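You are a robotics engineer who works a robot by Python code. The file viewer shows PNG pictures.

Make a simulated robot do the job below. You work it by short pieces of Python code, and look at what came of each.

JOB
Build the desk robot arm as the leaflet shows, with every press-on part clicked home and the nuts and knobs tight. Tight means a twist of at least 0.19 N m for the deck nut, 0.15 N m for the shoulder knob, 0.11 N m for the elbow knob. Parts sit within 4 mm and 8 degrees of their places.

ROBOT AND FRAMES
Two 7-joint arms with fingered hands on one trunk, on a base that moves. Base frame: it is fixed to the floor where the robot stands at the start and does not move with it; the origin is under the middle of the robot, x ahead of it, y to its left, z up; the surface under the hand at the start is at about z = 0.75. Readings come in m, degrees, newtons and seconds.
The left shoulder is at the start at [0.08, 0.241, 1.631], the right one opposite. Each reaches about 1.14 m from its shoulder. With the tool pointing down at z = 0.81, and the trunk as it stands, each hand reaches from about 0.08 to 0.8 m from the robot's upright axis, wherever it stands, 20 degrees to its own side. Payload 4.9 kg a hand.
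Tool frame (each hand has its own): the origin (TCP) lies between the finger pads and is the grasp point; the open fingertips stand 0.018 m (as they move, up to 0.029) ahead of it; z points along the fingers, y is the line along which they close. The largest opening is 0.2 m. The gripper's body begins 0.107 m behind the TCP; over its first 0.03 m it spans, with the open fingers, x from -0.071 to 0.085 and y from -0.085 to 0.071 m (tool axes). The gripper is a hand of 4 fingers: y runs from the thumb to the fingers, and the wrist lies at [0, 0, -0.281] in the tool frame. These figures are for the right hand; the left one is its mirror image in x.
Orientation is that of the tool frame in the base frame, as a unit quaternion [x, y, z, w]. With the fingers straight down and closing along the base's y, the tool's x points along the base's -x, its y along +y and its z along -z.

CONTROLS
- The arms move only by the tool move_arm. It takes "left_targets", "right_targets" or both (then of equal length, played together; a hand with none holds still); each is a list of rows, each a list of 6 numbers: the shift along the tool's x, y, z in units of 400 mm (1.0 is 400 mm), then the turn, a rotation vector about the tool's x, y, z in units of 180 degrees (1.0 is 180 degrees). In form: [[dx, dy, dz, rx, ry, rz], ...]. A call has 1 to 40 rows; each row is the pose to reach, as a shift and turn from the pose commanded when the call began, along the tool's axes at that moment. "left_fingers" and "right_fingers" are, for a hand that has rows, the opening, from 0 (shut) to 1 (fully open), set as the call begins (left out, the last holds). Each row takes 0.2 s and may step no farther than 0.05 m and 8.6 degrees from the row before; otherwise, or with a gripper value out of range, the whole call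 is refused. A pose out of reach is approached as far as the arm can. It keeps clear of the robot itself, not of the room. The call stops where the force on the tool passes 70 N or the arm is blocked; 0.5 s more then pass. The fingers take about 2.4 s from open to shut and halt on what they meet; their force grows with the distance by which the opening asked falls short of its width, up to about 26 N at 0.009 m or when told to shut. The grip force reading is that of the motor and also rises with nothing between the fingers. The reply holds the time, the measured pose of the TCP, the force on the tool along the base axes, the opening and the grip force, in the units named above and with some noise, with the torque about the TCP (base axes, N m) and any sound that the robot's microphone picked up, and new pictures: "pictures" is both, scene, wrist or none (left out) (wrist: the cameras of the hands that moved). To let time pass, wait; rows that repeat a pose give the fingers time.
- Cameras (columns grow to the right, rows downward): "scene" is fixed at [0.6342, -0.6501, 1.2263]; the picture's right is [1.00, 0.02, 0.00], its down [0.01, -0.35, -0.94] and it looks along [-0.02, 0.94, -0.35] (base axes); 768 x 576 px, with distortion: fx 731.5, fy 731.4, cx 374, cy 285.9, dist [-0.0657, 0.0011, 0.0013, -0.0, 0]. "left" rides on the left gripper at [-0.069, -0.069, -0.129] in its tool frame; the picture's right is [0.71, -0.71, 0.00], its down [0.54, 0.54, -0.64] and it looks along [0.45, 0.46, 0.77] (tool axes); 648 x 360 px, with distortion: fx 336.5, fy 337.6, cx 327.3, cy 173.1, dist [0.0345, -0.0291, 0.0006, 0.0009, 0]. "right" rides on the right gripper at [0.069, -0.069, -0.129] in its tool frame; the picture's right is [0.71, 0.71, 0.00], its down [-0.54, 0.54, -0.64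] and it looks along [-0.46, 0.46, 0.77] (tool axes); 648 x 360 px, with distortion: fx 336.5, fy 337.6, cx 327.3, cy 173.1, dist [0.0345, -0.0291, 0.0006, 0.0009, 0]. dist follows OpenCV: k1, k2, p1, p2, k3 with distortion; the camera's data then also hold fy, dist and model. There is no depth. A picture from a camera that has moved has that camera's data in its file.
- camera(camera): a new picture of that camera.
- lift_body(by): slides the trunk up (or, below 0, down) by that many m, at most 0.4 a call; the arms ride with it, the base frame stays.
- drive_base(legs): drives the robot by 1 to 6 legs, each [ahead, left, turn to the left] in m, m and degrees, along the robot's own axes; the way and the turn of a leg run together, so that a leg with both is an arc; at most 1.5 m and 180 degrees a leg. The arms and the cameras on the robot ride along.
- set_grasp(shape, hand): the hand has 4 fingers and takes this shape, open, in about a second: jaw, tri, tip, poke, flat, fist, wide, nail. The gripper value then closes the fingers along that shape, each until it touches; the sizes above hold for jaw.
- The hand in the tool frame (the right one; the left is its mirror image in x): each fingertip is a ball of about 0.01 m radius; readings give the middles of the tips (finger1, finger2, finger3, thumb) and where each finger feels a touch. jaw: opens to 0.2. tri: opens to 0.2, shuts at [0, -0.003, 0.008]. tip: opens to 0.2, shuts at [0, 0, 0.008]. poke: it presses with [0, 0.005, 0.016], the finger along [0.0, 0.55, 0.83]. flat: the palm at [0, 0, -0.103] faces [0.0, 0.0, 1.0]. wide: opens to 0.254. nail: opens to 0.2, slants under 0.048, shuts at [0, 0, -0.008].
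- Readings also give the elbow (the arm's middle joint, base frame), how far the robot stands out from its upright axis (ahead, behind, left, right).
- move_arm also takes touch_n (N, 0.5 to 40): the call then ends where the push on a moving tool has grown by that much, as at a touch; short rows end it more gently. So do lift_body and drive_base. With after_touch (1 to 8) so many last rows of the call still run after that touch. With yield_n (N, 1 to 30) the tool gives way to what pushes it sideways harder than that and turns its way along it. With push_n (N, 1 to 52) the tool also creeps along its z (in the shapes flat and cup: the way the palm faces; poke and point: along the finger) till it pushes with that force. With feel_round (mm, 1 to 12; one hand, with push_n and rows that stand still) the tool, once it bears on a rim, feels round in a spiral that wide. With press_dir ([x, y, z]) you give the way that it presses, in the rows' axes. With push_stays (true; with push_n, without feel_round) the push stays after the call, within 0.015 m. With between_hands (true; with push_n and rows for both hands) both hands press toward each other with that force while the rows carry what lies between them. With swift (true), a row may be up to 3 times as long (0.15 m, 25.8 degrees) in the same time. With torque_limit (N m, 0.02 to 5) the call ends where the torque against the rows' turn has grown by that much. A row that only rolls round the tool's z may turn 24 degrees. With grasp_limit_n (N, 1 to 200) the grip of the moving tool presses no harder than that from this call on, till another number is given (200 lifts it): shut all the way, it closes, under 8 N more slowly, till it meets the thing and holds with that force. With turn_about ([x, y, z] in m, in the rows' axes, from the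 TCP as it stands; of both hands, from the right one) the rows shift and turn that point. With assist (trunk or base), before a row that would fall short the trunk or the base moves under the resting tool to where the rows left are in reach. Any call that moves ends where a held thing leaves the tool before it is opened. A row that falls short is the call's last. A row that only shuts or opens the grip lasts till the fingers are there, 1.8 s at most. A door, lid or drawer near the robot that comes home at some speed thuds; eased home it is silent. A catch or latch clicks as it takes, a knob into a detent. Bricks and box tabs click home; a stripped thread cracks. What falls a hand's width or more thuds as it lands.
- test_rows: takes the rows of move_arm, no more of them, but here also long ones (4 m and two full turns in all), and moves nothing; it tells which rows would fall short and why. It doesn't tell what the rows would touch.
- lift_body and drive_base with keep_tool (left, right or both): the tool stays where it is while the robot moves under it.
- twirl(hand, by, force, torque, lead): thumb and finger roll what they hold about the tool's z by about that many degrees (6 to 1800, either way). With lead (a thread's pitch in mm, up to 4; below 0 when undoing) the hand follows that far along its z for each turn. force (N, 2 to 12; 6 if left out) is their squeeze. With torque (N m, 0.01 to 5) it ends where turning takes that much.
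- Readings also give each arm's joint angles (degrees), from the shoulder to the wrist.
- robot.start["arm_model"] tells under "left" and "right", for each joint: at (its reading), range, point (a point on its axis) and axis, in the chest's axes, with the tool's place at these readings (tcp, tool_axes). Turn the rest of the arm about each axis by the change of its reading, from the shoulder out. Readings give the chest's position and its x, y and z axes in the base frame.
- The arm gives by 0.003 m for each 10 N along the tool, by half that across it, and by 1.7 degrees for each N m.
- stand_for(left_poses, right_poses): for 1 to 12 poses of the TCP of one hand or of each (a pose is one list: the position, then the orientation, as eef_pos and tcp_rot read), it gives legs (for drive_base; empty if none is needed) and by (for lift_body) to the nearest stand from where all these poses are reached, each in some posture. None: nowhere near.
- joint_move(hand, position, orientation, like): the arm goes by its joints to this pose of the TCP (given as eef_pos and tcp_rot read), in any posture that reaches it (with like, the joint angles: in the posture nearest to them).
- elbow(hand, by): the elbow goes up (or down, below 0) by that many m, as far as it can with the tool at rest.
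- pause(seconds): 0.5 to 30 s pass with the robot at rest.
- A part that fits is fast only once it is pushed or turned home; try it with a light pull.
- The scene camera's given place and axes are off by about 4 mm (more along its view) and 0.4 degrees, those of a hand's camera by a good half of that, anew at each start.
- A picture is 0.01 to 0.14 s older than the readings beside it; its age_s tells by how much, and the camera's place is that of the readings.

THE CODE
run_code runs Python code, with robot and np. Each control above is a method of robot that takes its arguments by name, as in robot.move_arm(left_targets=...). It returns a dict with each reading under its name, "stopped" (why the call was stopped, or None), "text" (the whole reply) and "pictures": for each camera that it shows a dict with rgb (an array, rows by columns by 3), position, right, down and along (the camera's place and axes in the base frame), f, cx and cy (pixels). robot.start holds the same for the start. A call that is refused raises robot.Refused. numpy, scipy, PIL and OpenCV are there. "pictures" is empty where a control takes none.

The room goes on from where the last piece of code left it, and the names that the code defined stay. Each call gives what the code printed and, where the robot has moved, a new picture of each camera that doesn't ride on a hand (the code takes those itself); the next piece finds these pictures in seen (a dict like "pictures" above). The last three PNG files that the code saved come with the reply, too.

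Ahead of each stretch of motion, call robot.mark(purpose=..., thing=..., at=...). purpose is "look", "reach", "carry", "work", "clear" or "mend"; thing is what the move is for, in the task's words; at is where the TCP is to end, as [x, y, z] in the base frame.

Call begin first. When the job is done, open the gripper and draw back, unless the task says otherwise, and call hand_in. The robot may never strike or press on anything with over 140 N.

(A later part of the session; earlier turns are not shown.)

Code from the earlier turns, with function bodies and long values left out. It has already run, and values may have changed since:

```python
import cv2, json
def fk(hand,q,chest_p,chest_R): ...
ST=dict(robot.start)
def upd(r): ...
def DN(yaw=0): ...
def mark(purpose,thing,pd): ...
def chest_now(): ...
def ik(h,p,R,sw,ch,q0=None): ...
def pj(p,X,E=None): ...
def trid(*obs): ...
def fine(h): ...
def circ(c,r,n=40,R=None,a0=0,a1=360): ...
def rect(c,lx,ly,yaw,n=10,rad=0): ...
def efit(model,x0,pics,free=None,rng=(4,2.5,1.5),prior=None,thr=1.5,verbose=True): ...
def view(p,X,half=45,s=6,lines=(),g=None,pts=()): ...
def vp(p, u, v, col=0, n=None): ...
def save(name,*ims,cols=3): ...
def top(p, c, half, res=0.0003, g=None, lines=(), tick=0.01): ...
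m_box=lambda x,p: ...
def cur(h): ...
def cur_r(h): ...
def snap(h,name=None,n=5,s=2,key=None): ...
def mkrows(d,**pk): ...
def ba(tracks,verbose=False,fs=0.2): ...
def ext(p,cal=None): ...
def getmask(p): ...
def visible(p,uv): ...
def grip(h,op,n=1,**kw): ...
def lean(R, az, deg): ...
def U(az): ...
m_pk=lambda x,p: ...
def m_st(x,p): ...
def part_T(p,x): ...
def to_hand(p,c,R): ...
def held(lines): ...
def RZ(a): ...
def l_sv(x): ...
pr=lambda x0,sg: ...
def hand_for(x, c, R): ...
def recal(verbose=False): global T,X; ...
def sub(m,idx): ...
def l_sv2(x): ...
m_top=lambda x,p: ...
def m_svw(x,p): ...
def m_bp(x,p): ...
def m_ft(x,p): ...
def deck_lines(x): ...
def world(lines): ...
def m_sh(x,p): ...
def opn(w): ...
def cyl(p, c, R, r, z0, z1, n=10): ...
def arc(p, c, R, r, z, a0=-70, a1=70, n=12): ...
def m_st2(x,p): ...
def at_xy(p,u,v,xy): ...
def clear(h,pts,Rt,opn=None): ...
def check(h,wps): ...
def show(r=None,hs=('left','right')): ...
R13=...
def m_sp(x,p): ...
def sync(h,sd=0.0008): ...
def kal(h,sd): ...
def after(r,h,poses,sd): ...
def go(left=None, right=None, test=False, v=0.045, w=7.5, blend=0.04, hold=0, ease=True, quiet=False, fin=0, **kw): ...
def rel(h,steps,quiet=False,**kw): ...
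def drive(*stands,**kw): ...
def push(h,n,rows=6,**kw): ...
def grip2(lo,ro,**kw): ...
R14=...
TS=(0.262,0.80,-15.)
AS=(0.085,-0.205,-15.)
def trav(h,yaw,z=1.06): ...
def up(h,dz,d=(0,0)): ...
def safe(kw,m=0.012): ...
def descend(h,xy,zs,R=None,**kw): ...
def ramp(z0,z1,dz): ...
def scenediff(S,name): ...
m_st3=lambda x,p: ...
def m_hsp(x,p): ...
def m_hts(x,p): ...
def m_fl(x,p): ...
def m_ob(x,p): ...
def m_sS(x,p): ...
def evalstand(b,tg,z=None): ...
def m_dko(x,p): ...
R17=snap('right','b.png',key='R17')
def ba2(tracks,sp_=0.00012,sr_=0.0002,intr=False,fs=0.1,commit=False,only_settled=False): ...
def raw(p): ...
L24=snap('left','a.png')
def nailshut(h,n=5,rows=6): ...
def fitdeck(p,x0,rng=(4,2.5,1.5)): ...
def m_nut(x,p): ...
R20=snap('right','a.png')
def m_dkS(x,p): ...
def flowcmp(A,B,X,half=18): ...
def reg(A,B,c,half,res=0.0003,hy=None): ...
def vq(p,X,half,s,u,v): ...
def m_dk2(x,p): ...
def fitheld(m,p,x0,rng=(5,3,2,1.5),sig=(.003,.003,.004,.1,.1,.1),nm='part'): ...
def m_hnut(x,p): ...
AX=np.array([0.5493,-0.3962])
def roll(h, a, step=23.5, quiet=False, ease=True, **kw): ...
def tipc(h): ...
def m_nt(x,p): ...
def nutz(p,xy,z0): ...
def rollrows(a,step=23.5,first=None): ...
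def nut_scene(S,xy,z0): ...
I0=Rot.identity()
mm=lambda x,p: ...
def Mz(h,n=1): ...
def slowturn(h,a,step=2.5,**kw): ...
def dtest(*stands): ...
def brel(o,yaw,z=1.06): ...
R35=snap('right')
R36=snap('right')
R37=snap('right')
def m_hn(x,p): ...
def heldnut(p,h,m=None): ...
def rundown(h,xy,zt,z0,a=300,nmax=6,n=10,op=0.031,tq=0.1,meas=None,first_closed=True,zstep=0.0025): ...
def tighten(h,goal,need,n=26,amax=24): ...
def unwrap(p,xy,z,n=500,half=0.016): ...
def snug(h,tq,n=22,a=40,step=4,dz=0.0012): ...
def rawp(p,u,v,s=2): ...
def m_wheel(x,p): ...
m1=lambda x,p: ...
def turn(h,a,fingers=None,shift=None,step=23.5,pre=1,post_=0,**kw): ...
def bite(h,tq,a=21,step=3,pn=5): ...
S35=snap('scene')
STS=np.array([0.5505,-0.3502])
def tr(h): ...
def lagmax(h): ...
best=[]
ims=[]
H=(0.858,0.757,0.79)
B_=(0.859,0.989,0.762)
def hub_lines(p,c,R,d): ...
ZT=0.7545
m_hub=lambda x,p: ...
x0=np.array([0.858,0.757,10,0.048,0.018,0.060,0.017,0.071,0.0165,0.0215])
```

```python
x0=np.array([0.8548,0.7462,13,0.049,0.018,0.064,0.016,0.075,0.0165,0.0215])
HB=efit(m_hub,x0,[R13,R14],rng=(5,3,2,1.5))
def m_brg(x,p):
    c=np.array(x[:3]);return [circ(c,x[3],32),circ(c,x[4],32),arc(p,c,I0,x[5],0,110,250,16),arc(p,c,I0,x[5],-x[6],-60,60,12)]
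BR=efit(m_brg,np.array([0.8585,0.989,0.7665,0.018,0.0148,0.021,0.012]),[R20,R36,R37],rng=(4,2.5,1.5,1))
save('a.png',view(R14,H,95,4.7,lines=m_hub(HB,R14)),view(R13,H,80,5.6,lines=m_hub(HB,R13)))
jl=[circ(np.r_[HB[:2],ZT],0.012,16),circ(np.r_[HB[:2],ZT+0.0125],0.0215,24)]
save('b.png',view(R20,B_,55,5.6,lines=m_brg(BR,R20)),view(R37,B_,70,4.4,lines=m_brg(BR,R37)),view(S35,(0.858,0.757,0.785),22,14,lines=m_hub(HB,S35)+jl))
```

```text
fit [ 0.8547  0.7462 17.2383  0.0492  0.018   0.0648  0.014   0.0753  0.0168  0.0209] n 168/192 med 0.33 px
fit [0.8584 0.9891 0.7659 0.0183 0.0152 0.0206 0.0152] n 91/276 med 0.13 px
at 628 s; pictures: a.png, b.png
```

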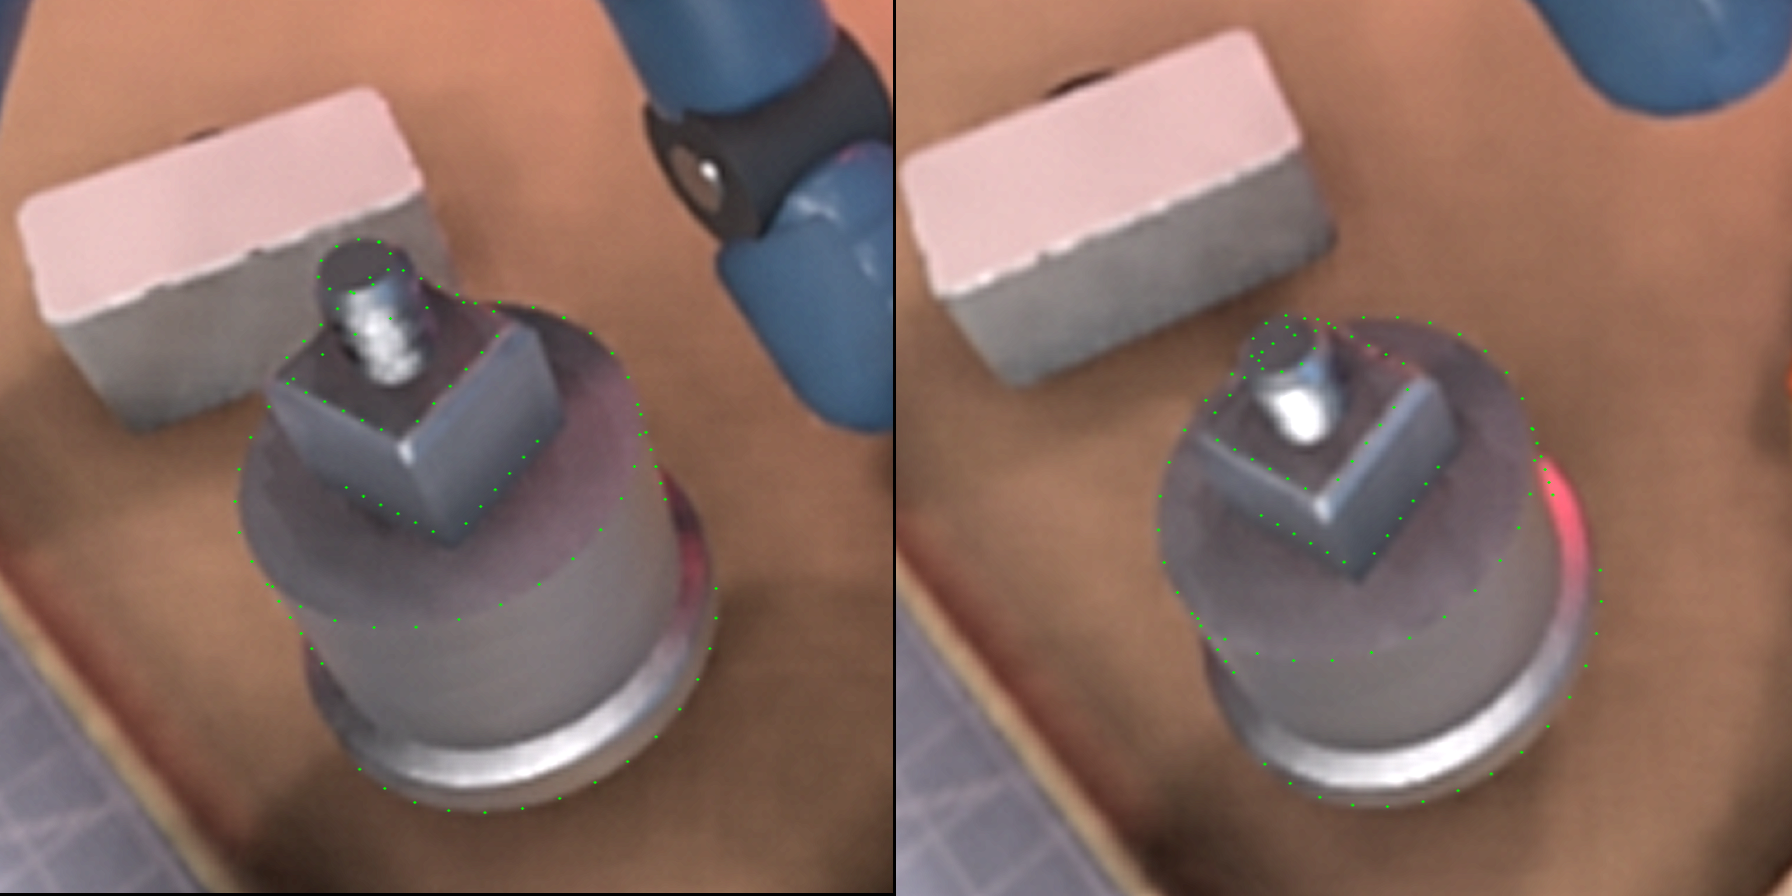

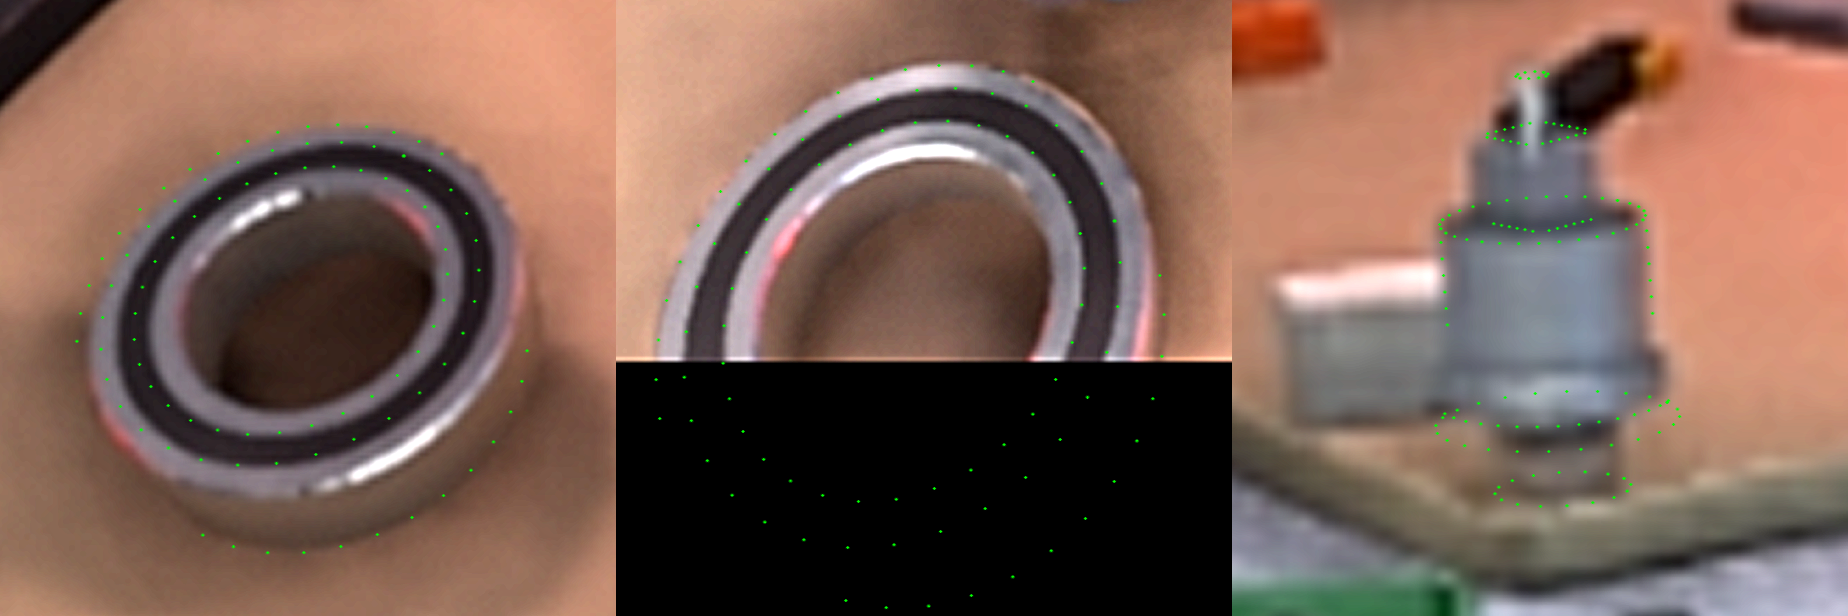

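```python
r=upd(robot.set_grasp(shape='tip',hand='left'));sync('left')
wr=[up('right',0.07),trav('right',17)];wl=[brel((0.66,0.22),-46)]
safe(dict(right=wr,left=wl))
mark('clear','deck nut',wr[-1][0])
go(right=wr,left=wl,right_fingers=opn(0.05),left_fingers=opn(0.052))
S37=snap('scene')
for b in [TS,(0.27,0.84,-8),(0.27,0.86,-4)]:
    print(b,dtest(b),evalstand(b,[('right',(0.855,0.741,0.802),17),('left',(0.858,0.989,0.775),-45)]))
save('a.png',view(S37,np.r_[AX,0.81],70,6))
```

```text
check right ('plant', 0.119) monitor 0.881 ikerr 0.00 q [ 41  71 -89 111  73 -98 -54]
 check left ('plant', 0.107) monitor 0.371 ikerr 0.00 q [ 49  77 -92 106  77 -91 117]
17 every row is in reach
L t632.5 [ 0.7705 -0.1834  1.0597] yaw -46.0 tilt 0.3 F [-0.   0.1  0.5] M [ 0.01  0.01 -0.02] op 0.0518 g 0.0  sw 69 q7 115
R t632.5 [ 0.6322 -0.4922  1.057 ] yaw 17.0 tilt 0.3 F [0.  0.2 0.3] M [ 0.02 -0.02  0.  ] op 0.0495 g 0.0  sw 74 q7 -54
   err [[-0.8, -0.6, -0.3], [-2.4, -0.9, -3.0]]
(0.262, 0.8, -15.0) ('ferns', 0.061, 0.07, 'left', np.float64(0.79)) [('r', 'e0.0 q4 81 q7 -47', ('monitor', 0.095, 0.095)), ('l', 'e0.0 q4 103 q7 96', ('monitor', -0.037, -0.037))]
(0.27, 0.84, -8) ('monitor', 0.048, 0.048, 'left', np.float64(0.83)) [('r', 'e0.0 q4 90 q7 -46', ('monitor', 0.103, 0.103)), ('l', 'e0.0 q4 99 q7 101', ('monitor', -0.02, -0.02))]
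(0.27, 0.86, -4) ('monitor', 0.046, 0.046, 'left', np.float64(0.71)) [('r', 'e0.0 q4 94 q7 -46', ('monitor', 0.097, 0.097)), ('l', 'e0.0 q4 96 q7 102', ('monitor', -0.015, -0.015))]
at 633 s; pictures: scene, a.png
```

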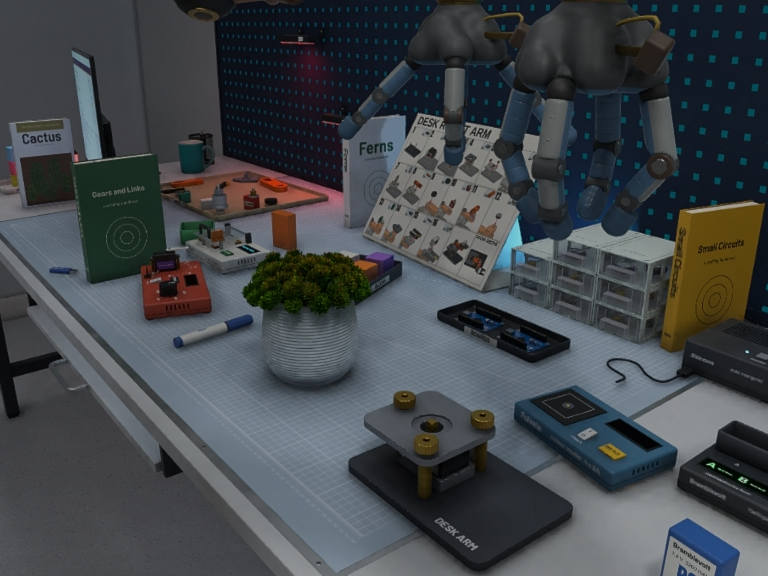

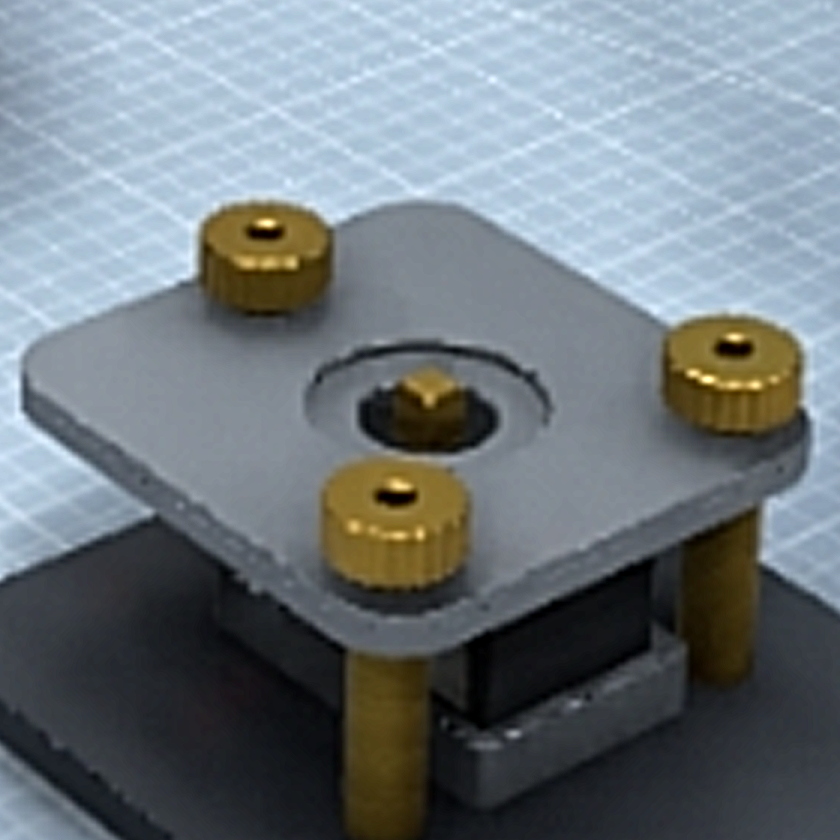

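```python
def elb(h,sw):
    q=np.array(ST[h+'_joint angles'],float);ch=chest_now();p,R=cur(h)
    z0=fk(h,q,*ch)[0][3][2];q2,e=ik(h,p,R,sw,ch,q);z1=fk(h,q2,*ch)[0][3][2]
    r=upd(robot.elbow(hand=h,by=float(z1-z0)));show(r,(h,));sync(h);return r
mark('reach','hub',(0.855,0.741,0.802))
elb('left',108);elb('right',95)
b=(0.27,0.84,-8)
print(b,dtest(b),evalstand(b,[('right',(0.855,0.741,0.802),17),('left',(0.858,0.989,0.775),-45)]))
r=drive(b)
```

```text
L t634.4 [ 0.7699 -0.1842  1.06  ] yaw -46.0 tilt 0.1 F [ 0.2  0.3 -0.3] M [ 0.01  0.02 -0.02] op 0.0518 g 0.0  sw 94 q7 120
R t636.0 [ 0.6342 -0.4928  1.0567] yaw 16.9 tilt 0.2 F [-0.3  0.7  0. ] M [ 0.   -0.03 -0.01] op 0.0495 g 0.1  sw 96 q7 -50
(0.27, 0.84, -8) ('ferns', 0.063, 0.172, 'left', np.float64(0.71)) [('r', 'e0.0 q4 90 q7 -38', ('monitor', 0.137, 0.137)), ('l', 'e0.0 q4 100 q7 114', ('monitor', 0.022, 0.022))]
drive clearance ('ferns', 0.063, 0.171)
L t641.8 [0.9582 0.9563 1.0599] yaw -38.3 tilt 0.2 F [ 0.2 -1.  -0.2] M [ 0.02 -0.    0.01] op 0.0518 g 0.1  sw 94 q7 120
R t641.8 [0.8621 0.6329 1.057 ] yaw 24.7 tilt 0.3 F [-0.3  0.6  0.4] M [-0.04  0.01 -0.02] op 0.0495 g 0.2  sw 96 q7 -50
base [ 0.273  0.84  -8.545] z 1.4368
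at 642 s; pictures: scene
```

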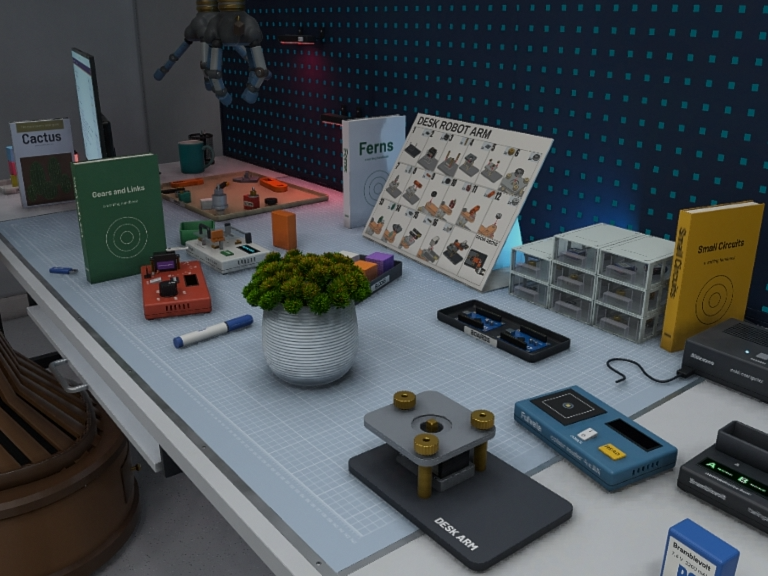

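```python
R55=snap('right')
HB2=efit(m_hub,HB,[R55],free=[0,1,2],rng=(6,4,2.5,1.5));print(HB2[:3])
wr=[(np.r_[0.855,0.735,0.93],DN(17)),(np.r_[0.855,0.743,0.858],DN(17))]
wl=[(np.array([0.95,1.0,1.05]),DN(-130)),(np.array([0.93,1.04,1.0]),DN(-225))]
safe(dict(right=wr,left=wl))
go(right=wr,left=wl,fin=1,hold=1,w=8.3)
R56=snap('right');L55=snap('left')
HB2=efit(m_hub,HB2,[R56],free=[0,1,2],rng=(10,6,4,2.5,1.5))
save('a.png',view(R55,H,50,6,lines=m_hub(HB2,R55)),view(R56,H,100,4,lines=m_hub(HB2,R56)))
```

```text
fit [0.8541 0.7495 4.9408 0.0492 0.018  0.0648 0.014  0.0753 0.0168 0.0209] n 49/96 med 0.27 px
[0.8541 0.7495 4.9408]
 check right ('ferns', 0.153) monitor 0.162 ikerr 0.00 q [  23   75 -115   97   71  -68  -35]
 check left ('monitor', 0.111) monitor 0.111 ikerr 0.00 q [  58   83 -105  110   78  -78  -73]
27 left hand would fall short: row 26, 27 (row 26: joint 6, 7 at its end (1 is at the shoulder); short by 0.001 m and 99.0 degrees; another posture of the arm reaches the last pose; with assist the robot looks for a place from which the rows are in reach)
left fingertips at the last pose, as now bent (base frame): [[-0.06, 1.409, 1.011], [0.08, 1.357, 0.991], [0.229, 1.375, 1.012], [0.088, 1.428, 0.991]]
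right fingertips at the last pose, as now bent (base frame): [[0.19, 1.085, 0.851], [0.181, 1.133, 0.851], [0.23, 1.142, 0.851], [0.239, 1.094, 0.85]]
Traceback (most recent call last):
  File "code178", line 5, in <module>
    safe(dict(right=wr,left=wl))
    ~~~~^^^^^^^^^^^^^^^^^^^^^^^^
  File "code59", line 7, in safe
    c=[check(h,w) for h,w in kw.items()];r=go(test=True,**kw);assert min(c)>m and 'every row' in r['text']
                                                                     ^^^^^^^^^^^^^^^^^^^^^^^^^^^^^^^^^^^^^
AssertionError
at 642 s; pictures: scene
```

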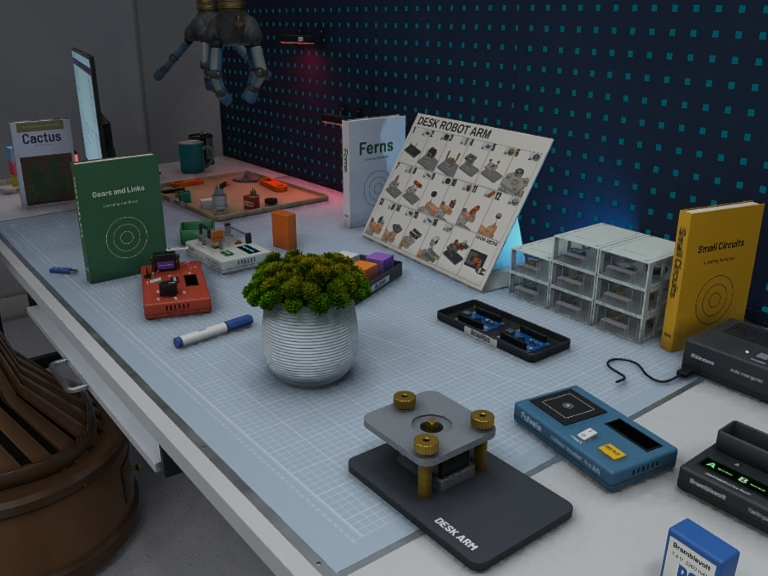

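```python
wl=[(np.array([0.95,1.0,1.05]),DN(-115)),(np.array([0.93,1.04,1.0]),DN(-190))]
safe(dict(right=wr,left=wl))
go(right=wr,left=wl,fin=1,hold=1,w=8.3)
R56=snap('right');L55=snap('left')
HB2=efit(m_hub,np.r_[0.8547,0.7462,HB[2:]],[R56],free=[0,1,2],rng=(10,6,4,2.5,1.5))
save('a.png',view(R55,H,50,6,lines=m_hub(HB2,R55)),view(R56,H,100,4,lines=m_hub(HB2,R56)))
```

```text
check right ('ferns', 0.153) monitor 0.162 ikerr 0.00 q [  23   75 -115   97   71  -68  -35]
 check left ('monitor', 0.102) monitor 0.102 ikerr 0.00 q [  58   83 -105  110   78  -78  -38]
23 every row is in reach
L t647.4 [0.9297 1.0396 1.0009] yaw -189.8 tilt 0.1 F [-0.3 -0.2  0.4] M [ 0.01 -0.03 -0.01] op 0.0518 g 0.1  sw 102 q7 -36
R t647.4 [0.8544 0.742  0.8572] yaw 17.2 tilt 0.4 F [-0.5  0.9  0.1] M [ 0.02 -0.02  0.01] op 0.0495 g 0.1  sw 92 q7 -36
   err [[-0.3, -0.4, 0.9], [-0.6, -1.0, -0.8]]
fit [ 0.8534  0.7465 15.0057  0.0492  0.018   0.0648  0.014   0.0753  0.0168  0.0209] n 87/96 med 0.21 px
at 647 s; pictures: scene, a.png
```

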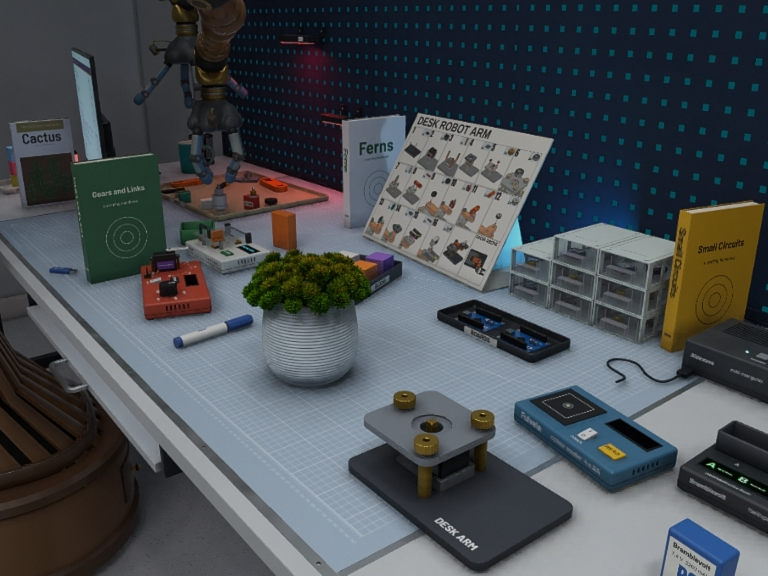

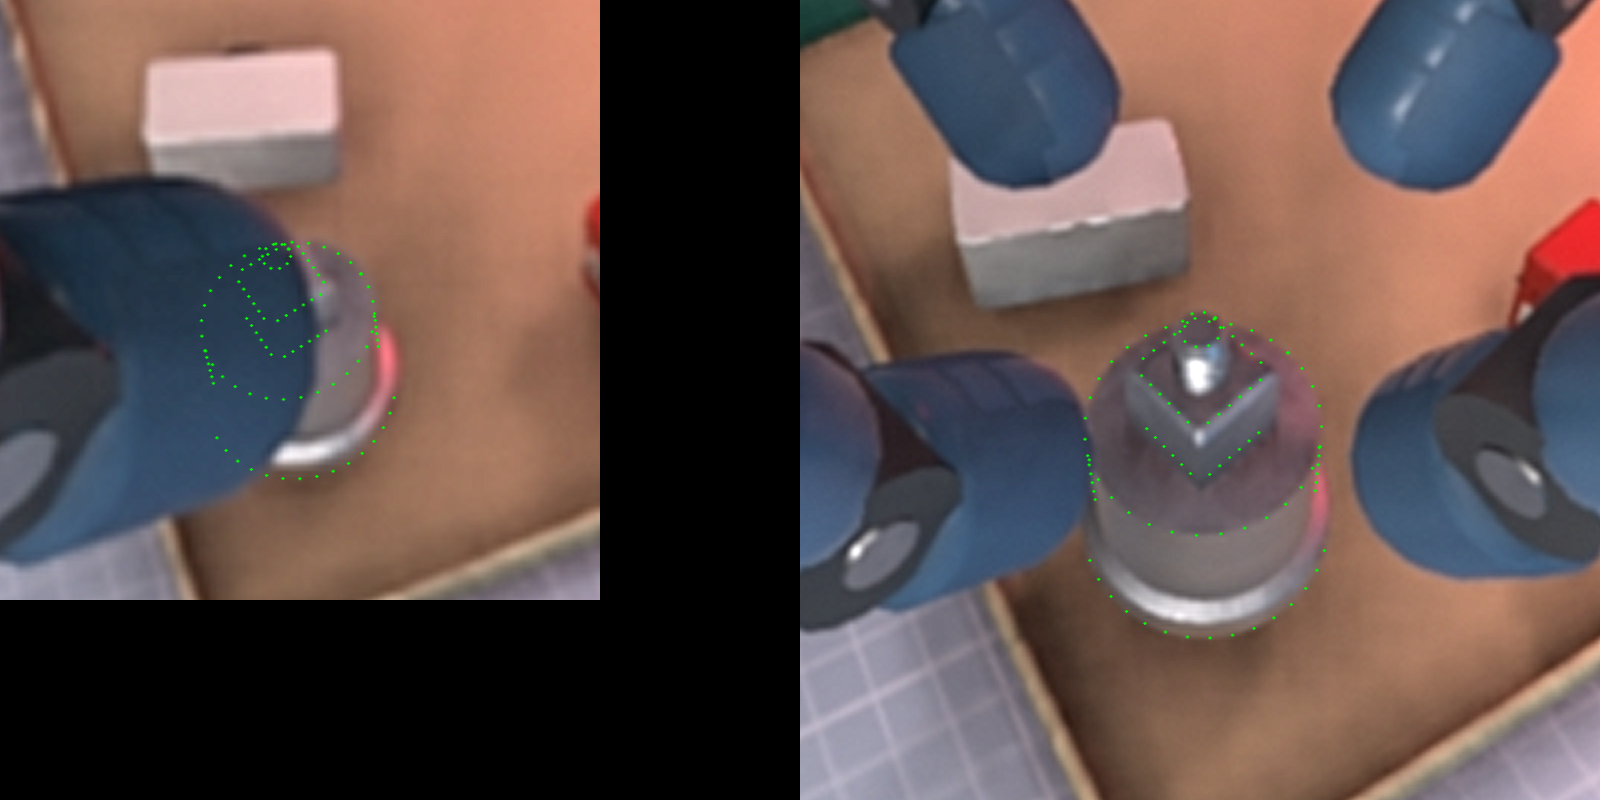

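```python
c=np.array([0.8537,0.7463])
r=descend('right',c,ramp(0.858,0.812,0.012)+[0.806,0.8025,0.8015],R=DN(16),touch_n=4)
r=grip('right',0.0,n=1,grasp_limit_n=10);tr('right')
R57=snap('right')
def m_hhub(x,p):
    c,R=part_T(p,x);zb,rb,zs,s,zt,zf,rf=HB[3:];L=[arc(p,c,R,rb,zb,a-14,a+14,5) for a in(0,90,180,270)]+[arc(p,c,R,rf,zf,-12,12,5),c+R.apply(circ((0,0,zt),0.0028,10))]
    o=R.inv().apply(ext(p)[1]-c)
    for l in rect((0,0,zs),s,s,0,5,0.002): L.append(c+R.apply(l))
    for l in rect((0,0,zb),0.0156,0.0156,0,5,0.002):
        m=l.mean(0)[:2]
        if (o[:2]-m)@m>0: L.append(c+R.apply(l))
    return L
x0=to_hand(R57,np.r_[tipc('right'),ZT+0.001],RZ(16));HH=fitheld(m_hhub,R57,x0,nm='hub',sig=(.002,.002,.002,.03,.03,.1))
save('a.png',view(R57,H,110,4,lines=m_hhub(HH,R57)))
```

```text
R t650.2 [0.8538 0.7458 0.8035] yaw 15.8 tilt 0.4 F [-0.3  0.5  0.9] M [-0.   -0.04  0.  ] op 0.0495 g 0.1  sw 91 q7 -36
R t651.3 [0.8544 0.7457 0.8035] yaw 15.8 tilt 0.4 F [-0.1  0.   0.4] M [-0.03 -0.03 -0.01] op 0.0307 g 7.3 touch (18.6,-0.5,9.2) (1.1,17.6,8.8) (-16.9,1.2,9.6) (0.7,-18.1,7.9) sw 91 q7 -36
      r [26.9 27.1 24.8 26.6] ang [-0. -0.  1. -1.] z [9.2 8.7 8.8 8.2]
hub [0.8545 0.7464 0.7555] axis [-0.1 -0.3] yaw 16.6 in hand [-0.2  0.4 48. ]
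at 651 s; pictures: scene, a.png
```

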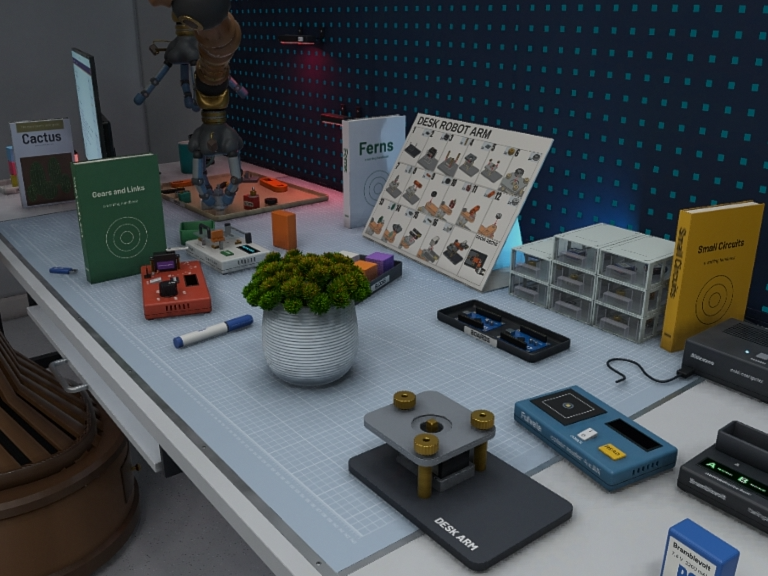

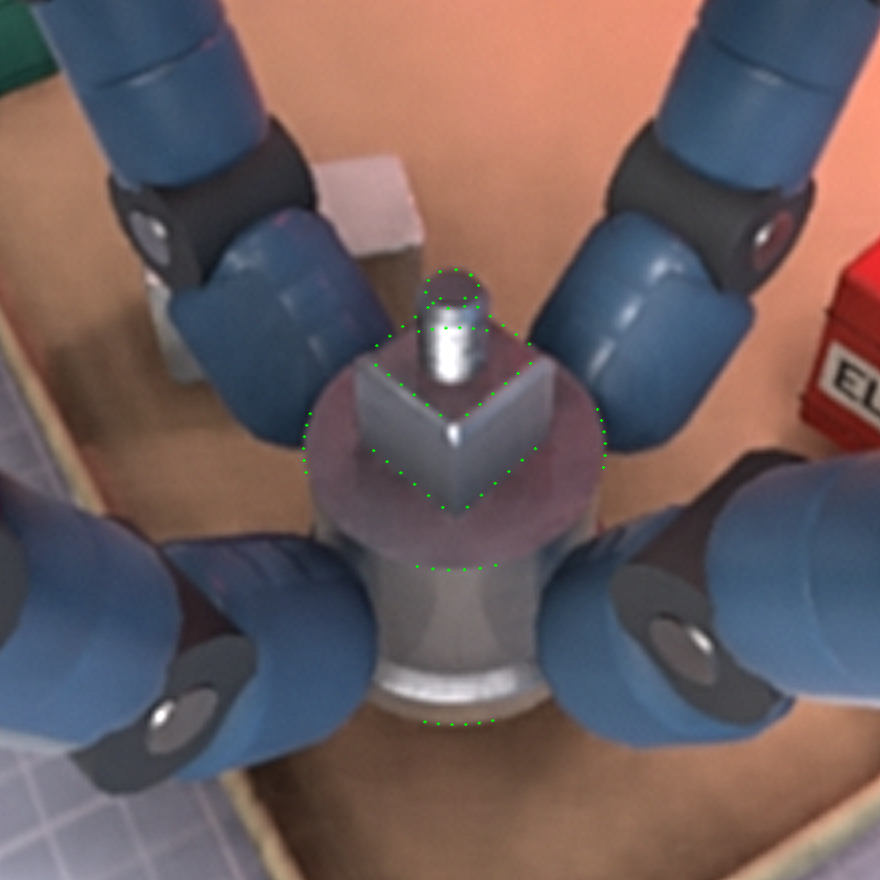

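```python
wr=[up('right',0.09),(np.array([0.88,0.62,1.02]),DN(55)),brel((0.69,-0.32),97,1.09)]
wl=[(np.array([0.88,1.01,0.93]),DN(-220)),(np.r_[BR[:2],0.84],DN(-225)),(np.r_[BR[:2],0.805],DN(-225))]
safe(dict(right=wr,left=wl))
mark('reach','bearing',np.r_[BR[:2],0.775])
go(right=wr,left=wl,fin=1,hold=1)
L56=snap('left');R58=snap('right')
BR[6]=0.012
def m_brg(x,p):
    c=np.array(x[:3]);return [circ(c,0.0181,32),circ(c,0.0150,32),arc(p,c,I0,0.0203,0,110,250,16)]
B2=efit(m_brg,BR[:3],[L56],free=[0,1],rng=(6,4,2.5,1.5,1))
print(efit(m_brg,B2,[L56],rng=(1.5,1)))
save('a.png',view(L56,B2,130,3.5,lines=m_brg(B2,L56)),view(R58,R58['tcp'][0],110,4))
```

```text
check right ('ferns', 0.097) monitor 0.15 ikerr 0.00 q [  55   86  -96  100   85  -85 -150]
 check left ('monitor', 0.053) monitor 0.053 ikerr 0.00 q [  50   74 -126  104   63  -61  -60]
15 every row is in reach
L t656.0 [0.8577 0.9896 0.8041] yaw -225.0 tilt 0.2 F [-0.  -0.5  0.2] M [ 0.02 -0.01  0.02] op 0.0518 g 0.0  sw 103 q7 -59
R t656.0 [0.909  0.421  1.0911] yaw -263.1 tilt 0.2 F [ 0.1  0.7 -0.5] M [-0.03  0.02 -0.01] op 0.029 g 10.1 touch (18.8,-0.4,10.2) (0.8,18.9,7.5) (-18.3,0.6,7.9) (-0.6,-16.6,7.8) sw 101 q7 -149
   err [[-0.6, 0.5, -0.9], [1.7, 0.7, 1.1]]
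fit [0.858  0.9875 0.7659] n 67/80 med 0.28 px
fit [0.8578 0.9895 0.7688] n 80/80 med 0.24 px
[0.8578 0.9895 0.7688]
at 656 s; pictures: scene, a.png
```

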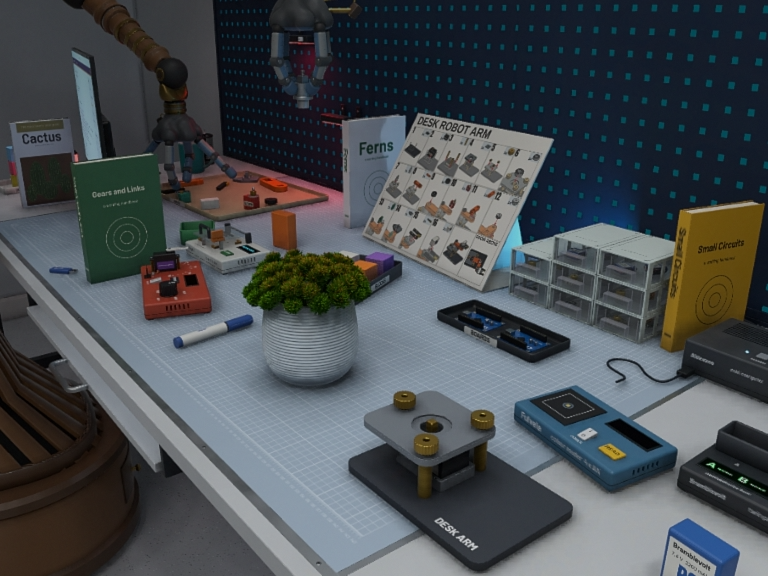

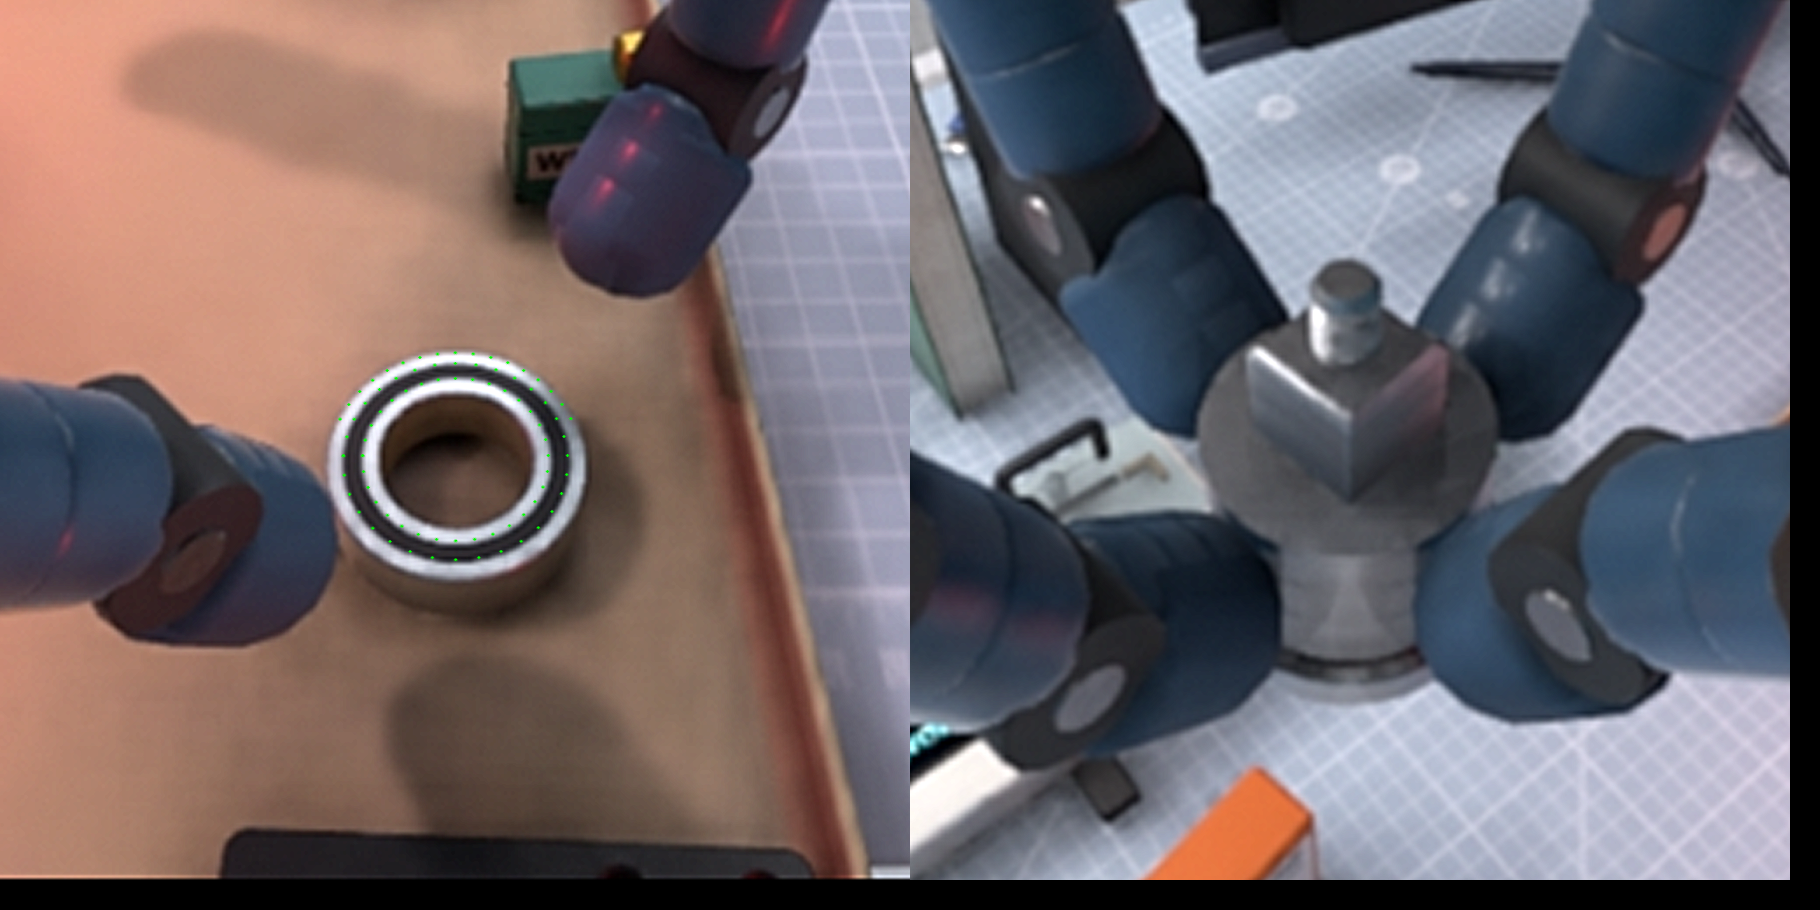

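```python
c=np.array([0.8581,0.9888])
r=descend('left',c,ramp(0.805,0.780,0.006)+[0.7775,0.776,0.7748,0.774],touch_n=2.5)
r=grip('left',0.0,n=1,grasp_limit_n=7);tr('left')
L57=snap('left')
def m_hbrg(x,p):
    c,R=part_T(p,x);return [c+R.apply(circ((0,0,0),0.0183,32)),c+R.apply(circ((0,0,0),0.0152,32)),arc(p,c,R,0.0206,0,170,250,10),arc(p,c,R,0.0206,-0.0125,-10,50,8)]
x0=to_hand(L57,np.r_[c,0.768],RZ(0));HG=fitheld(m_hbrg,L57,x0,nm='bearing',sig=(.003,.001,.003,.03,.1,.1))
save('a.png',view(L57,B2,110,4,lines=m_hbrg(HG,L57)))
```

```text
L t658.1 [0.8589 0.9883 0.7745] yaw -225.1 tilt 0.2 F [ 0.3 -0.5  1. ] M [ 0.01 -0.03 -0.02] op 0.0519 g 0.1 touch - - - (0.7,-38.0,20.0) sw 102 q7 -60
L t659.2 [0.8587 0.9881 0.7744] yaw -225.1 tilt 0.2 F [0.2 0.2 1.7] M [-0.06  0.06 -0.03] op 0.039 g 7.0 touch - (1.0,24.1,10.9) - (-1.2,-19.8,8.2) sw 102 q7 -60
      r [140.5  30.8 144.5  27.9] ang [ 0.  1. -0. -0.] z [ -8.2   8.2 -11.1   8.4]
bearing [0.8578 0.9877 0.7667] axis [ 0.2 -0.2] yaw 0.2 in hand [-0.3  0.9  7.6]
at 659 s; pictures: scene, a.png
```

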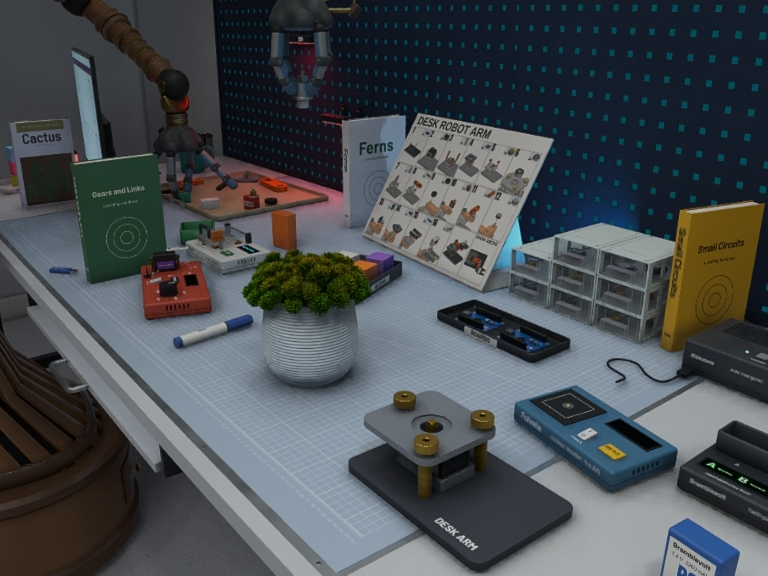

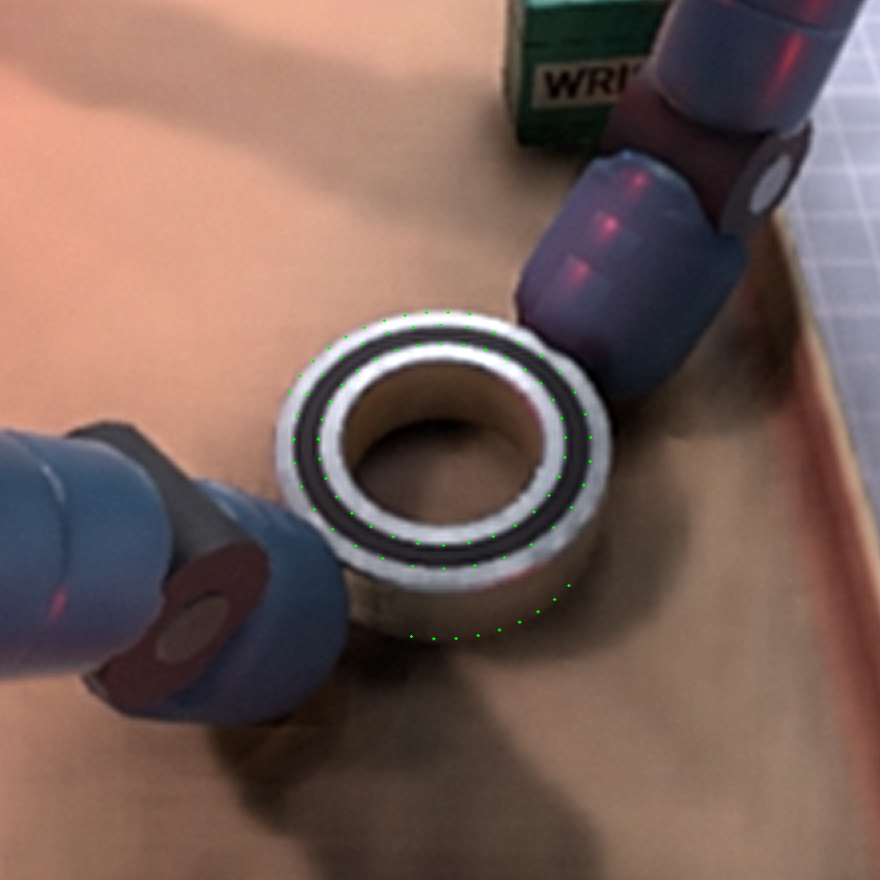

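```python
wl=[up('left',0.08),(np.array([0.89,1.0,0.96]),DN(-245)),brel((0.66,0.22),-263)]
safe(dict(left=wl));mark('carry','bearing',np.r_[AX,0.835])
r=rel('left',[[0,0,0.004],[0,0,0.012],[0,0,0.028]],quiet=True)
if not r['stopped']: go(left=wl)
tr('left');L58=snap('left');HG2=fitheld(m_hbrg,L58,HG,nm='bearing',sig=(.003,.001,.003,.03,.1,.1))
print(dtest(AS))
save('a.png',view(L58,L58['tcp'][0],110,4,lines=m_hbrg(HG2,L58)))
```

```text
check left ('monitor', 0.059) monitor 0.059 ikerr 0.00 q [  47   92 -106  105   88  -74 -106]
10 every row is in reach
L t662.6 [0.9583 0.9595 1.0598] yaw -263.2 tilt 0.4 F [ 0.5 -0.4 -1. ] M [ 0.02 -0.01 -0.04] op 0.0387 g 7.1 touch - (0.5,22.4,7.9) - (-0.3,-19.8,8.1) sw 107 q7 -106
   err [[0.6, 0.8, -0.2]]
      r [127.4  28.6 121.3  27.4] ang [-0. -0. -0.  1.] z [2.3 7.4 5.1 7.5]
bearing [0.958  0.9602 1.0535] axis [ 0.1 -0.2] yaw -38.6 in hand [-0.8  0.2  6.3]
('ferns', 0.104, 0.241, 'left', np.float64(0.25))
at 663 s; pictures: scene, a.png
```

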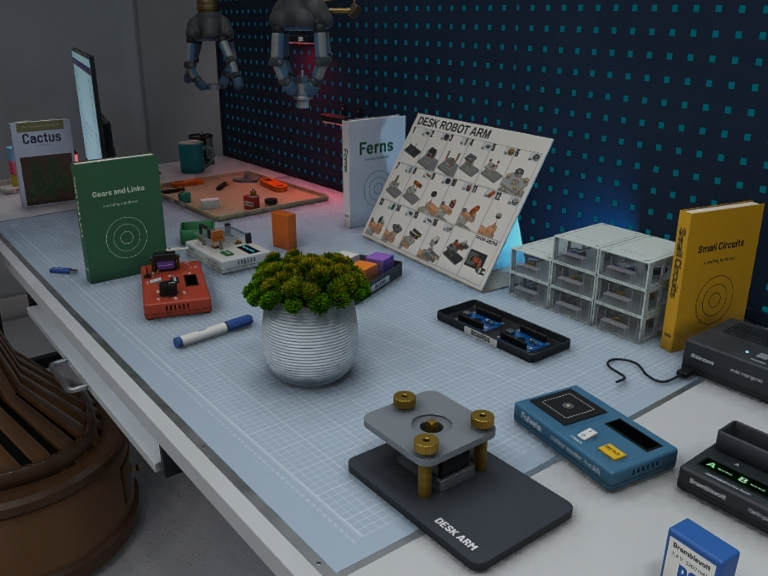

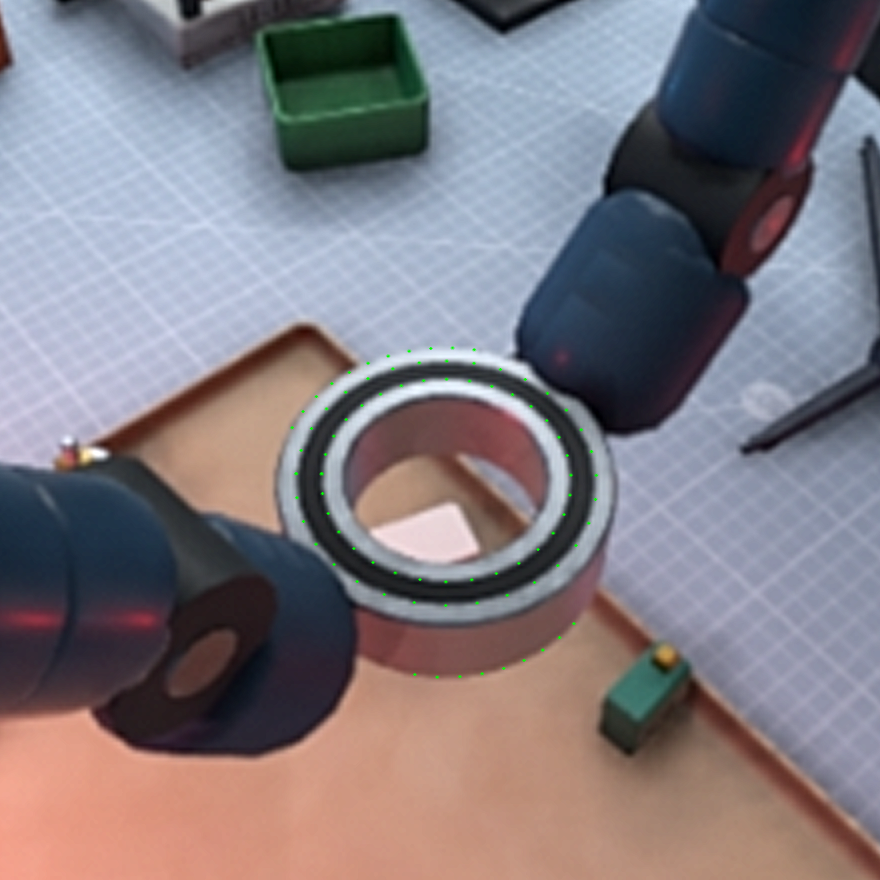

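```python
r=drive(AS)
AX=np.array([0.5502,-0.3962])
Rl=DN(-270);ph=np.r_[AX,0.850]
wl=[(np.array([0.60,-0.34,0.95]),Rl),(np.r_[AX,0.89],Rl),(ph,Rl)]
safe(dict(left=wl))
go(left=wl,fin=1,hold=2)
L59=snap('left');S38=snap('scene');HG=fitheld(m_hbrg,L59,HG2,nm='bearing',sig=(.003,.001,.003,.03,.1,.1))
rec=[circ(np.r_[AX,0.814],0.0221,32)]
save('a.png',view(L59,np.r_[AX,0.83],110,4,lines=m_hbrg(HG,L59)+rec),view(S38,np.r_[AX,0.825],55,8,lines=rec+m_hbrg(HG,L59)[:1]))
```

```text
drive clearance ('ferns', 0.106, 0.24)
L t669.0 [ 0.7942 -0.1352  1.0588] yaw -268.2 tilt 0.1 F [-0.3 -0.4 -1.8] M [-0.    0.01 -0.02] op 0.0387 g 7.0 touch - (1.0,21.4,8.0) - (0.2,-20.0,8.6) sw 107 q7 -105
R t669.0 [ 0.6952 -0.6672  1.0901] yaw -268.2 tilt 0.2 F [ 0.3 -0.1 -1.5] M [-0.01 -0.01 -0.02] op 0.0295 g 9.1 touch (17.7,-0.2,8.3) (1.3,19.5,8.2) (-18.1,0.2,8.1) (-0.4,-17.2,8.0) sw 101 q7 -149
base [  0.099  -0.197 -13.645] z 1.4514
 check left ('plant', 0.027) monitor 0.447 ikerr 0.00 q [   7   81 -124  101   71  -59  -64]
12 every row is in reach
L t672.7 [ 0.5495 -0.3943  0.8522] yaw 89.6 tilt 0.5 F [-0.   0.5 -0.8] M [-0.03  0.01  0.01] op 0.0388 g 6.8 touch - (0.0,21.7,8.1) - (-1.4,-20.1,8.1) sw 97 q7 -67
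   err [[-0.7, 1.9, 2.2]]
bearing [ 0.5504 -0.3926  0.8476] axis [0.9 0.1] yaw -23.1 in hand [-1.6 -0.9  4.6]
at 673 s; pictures: scene, a.png
```

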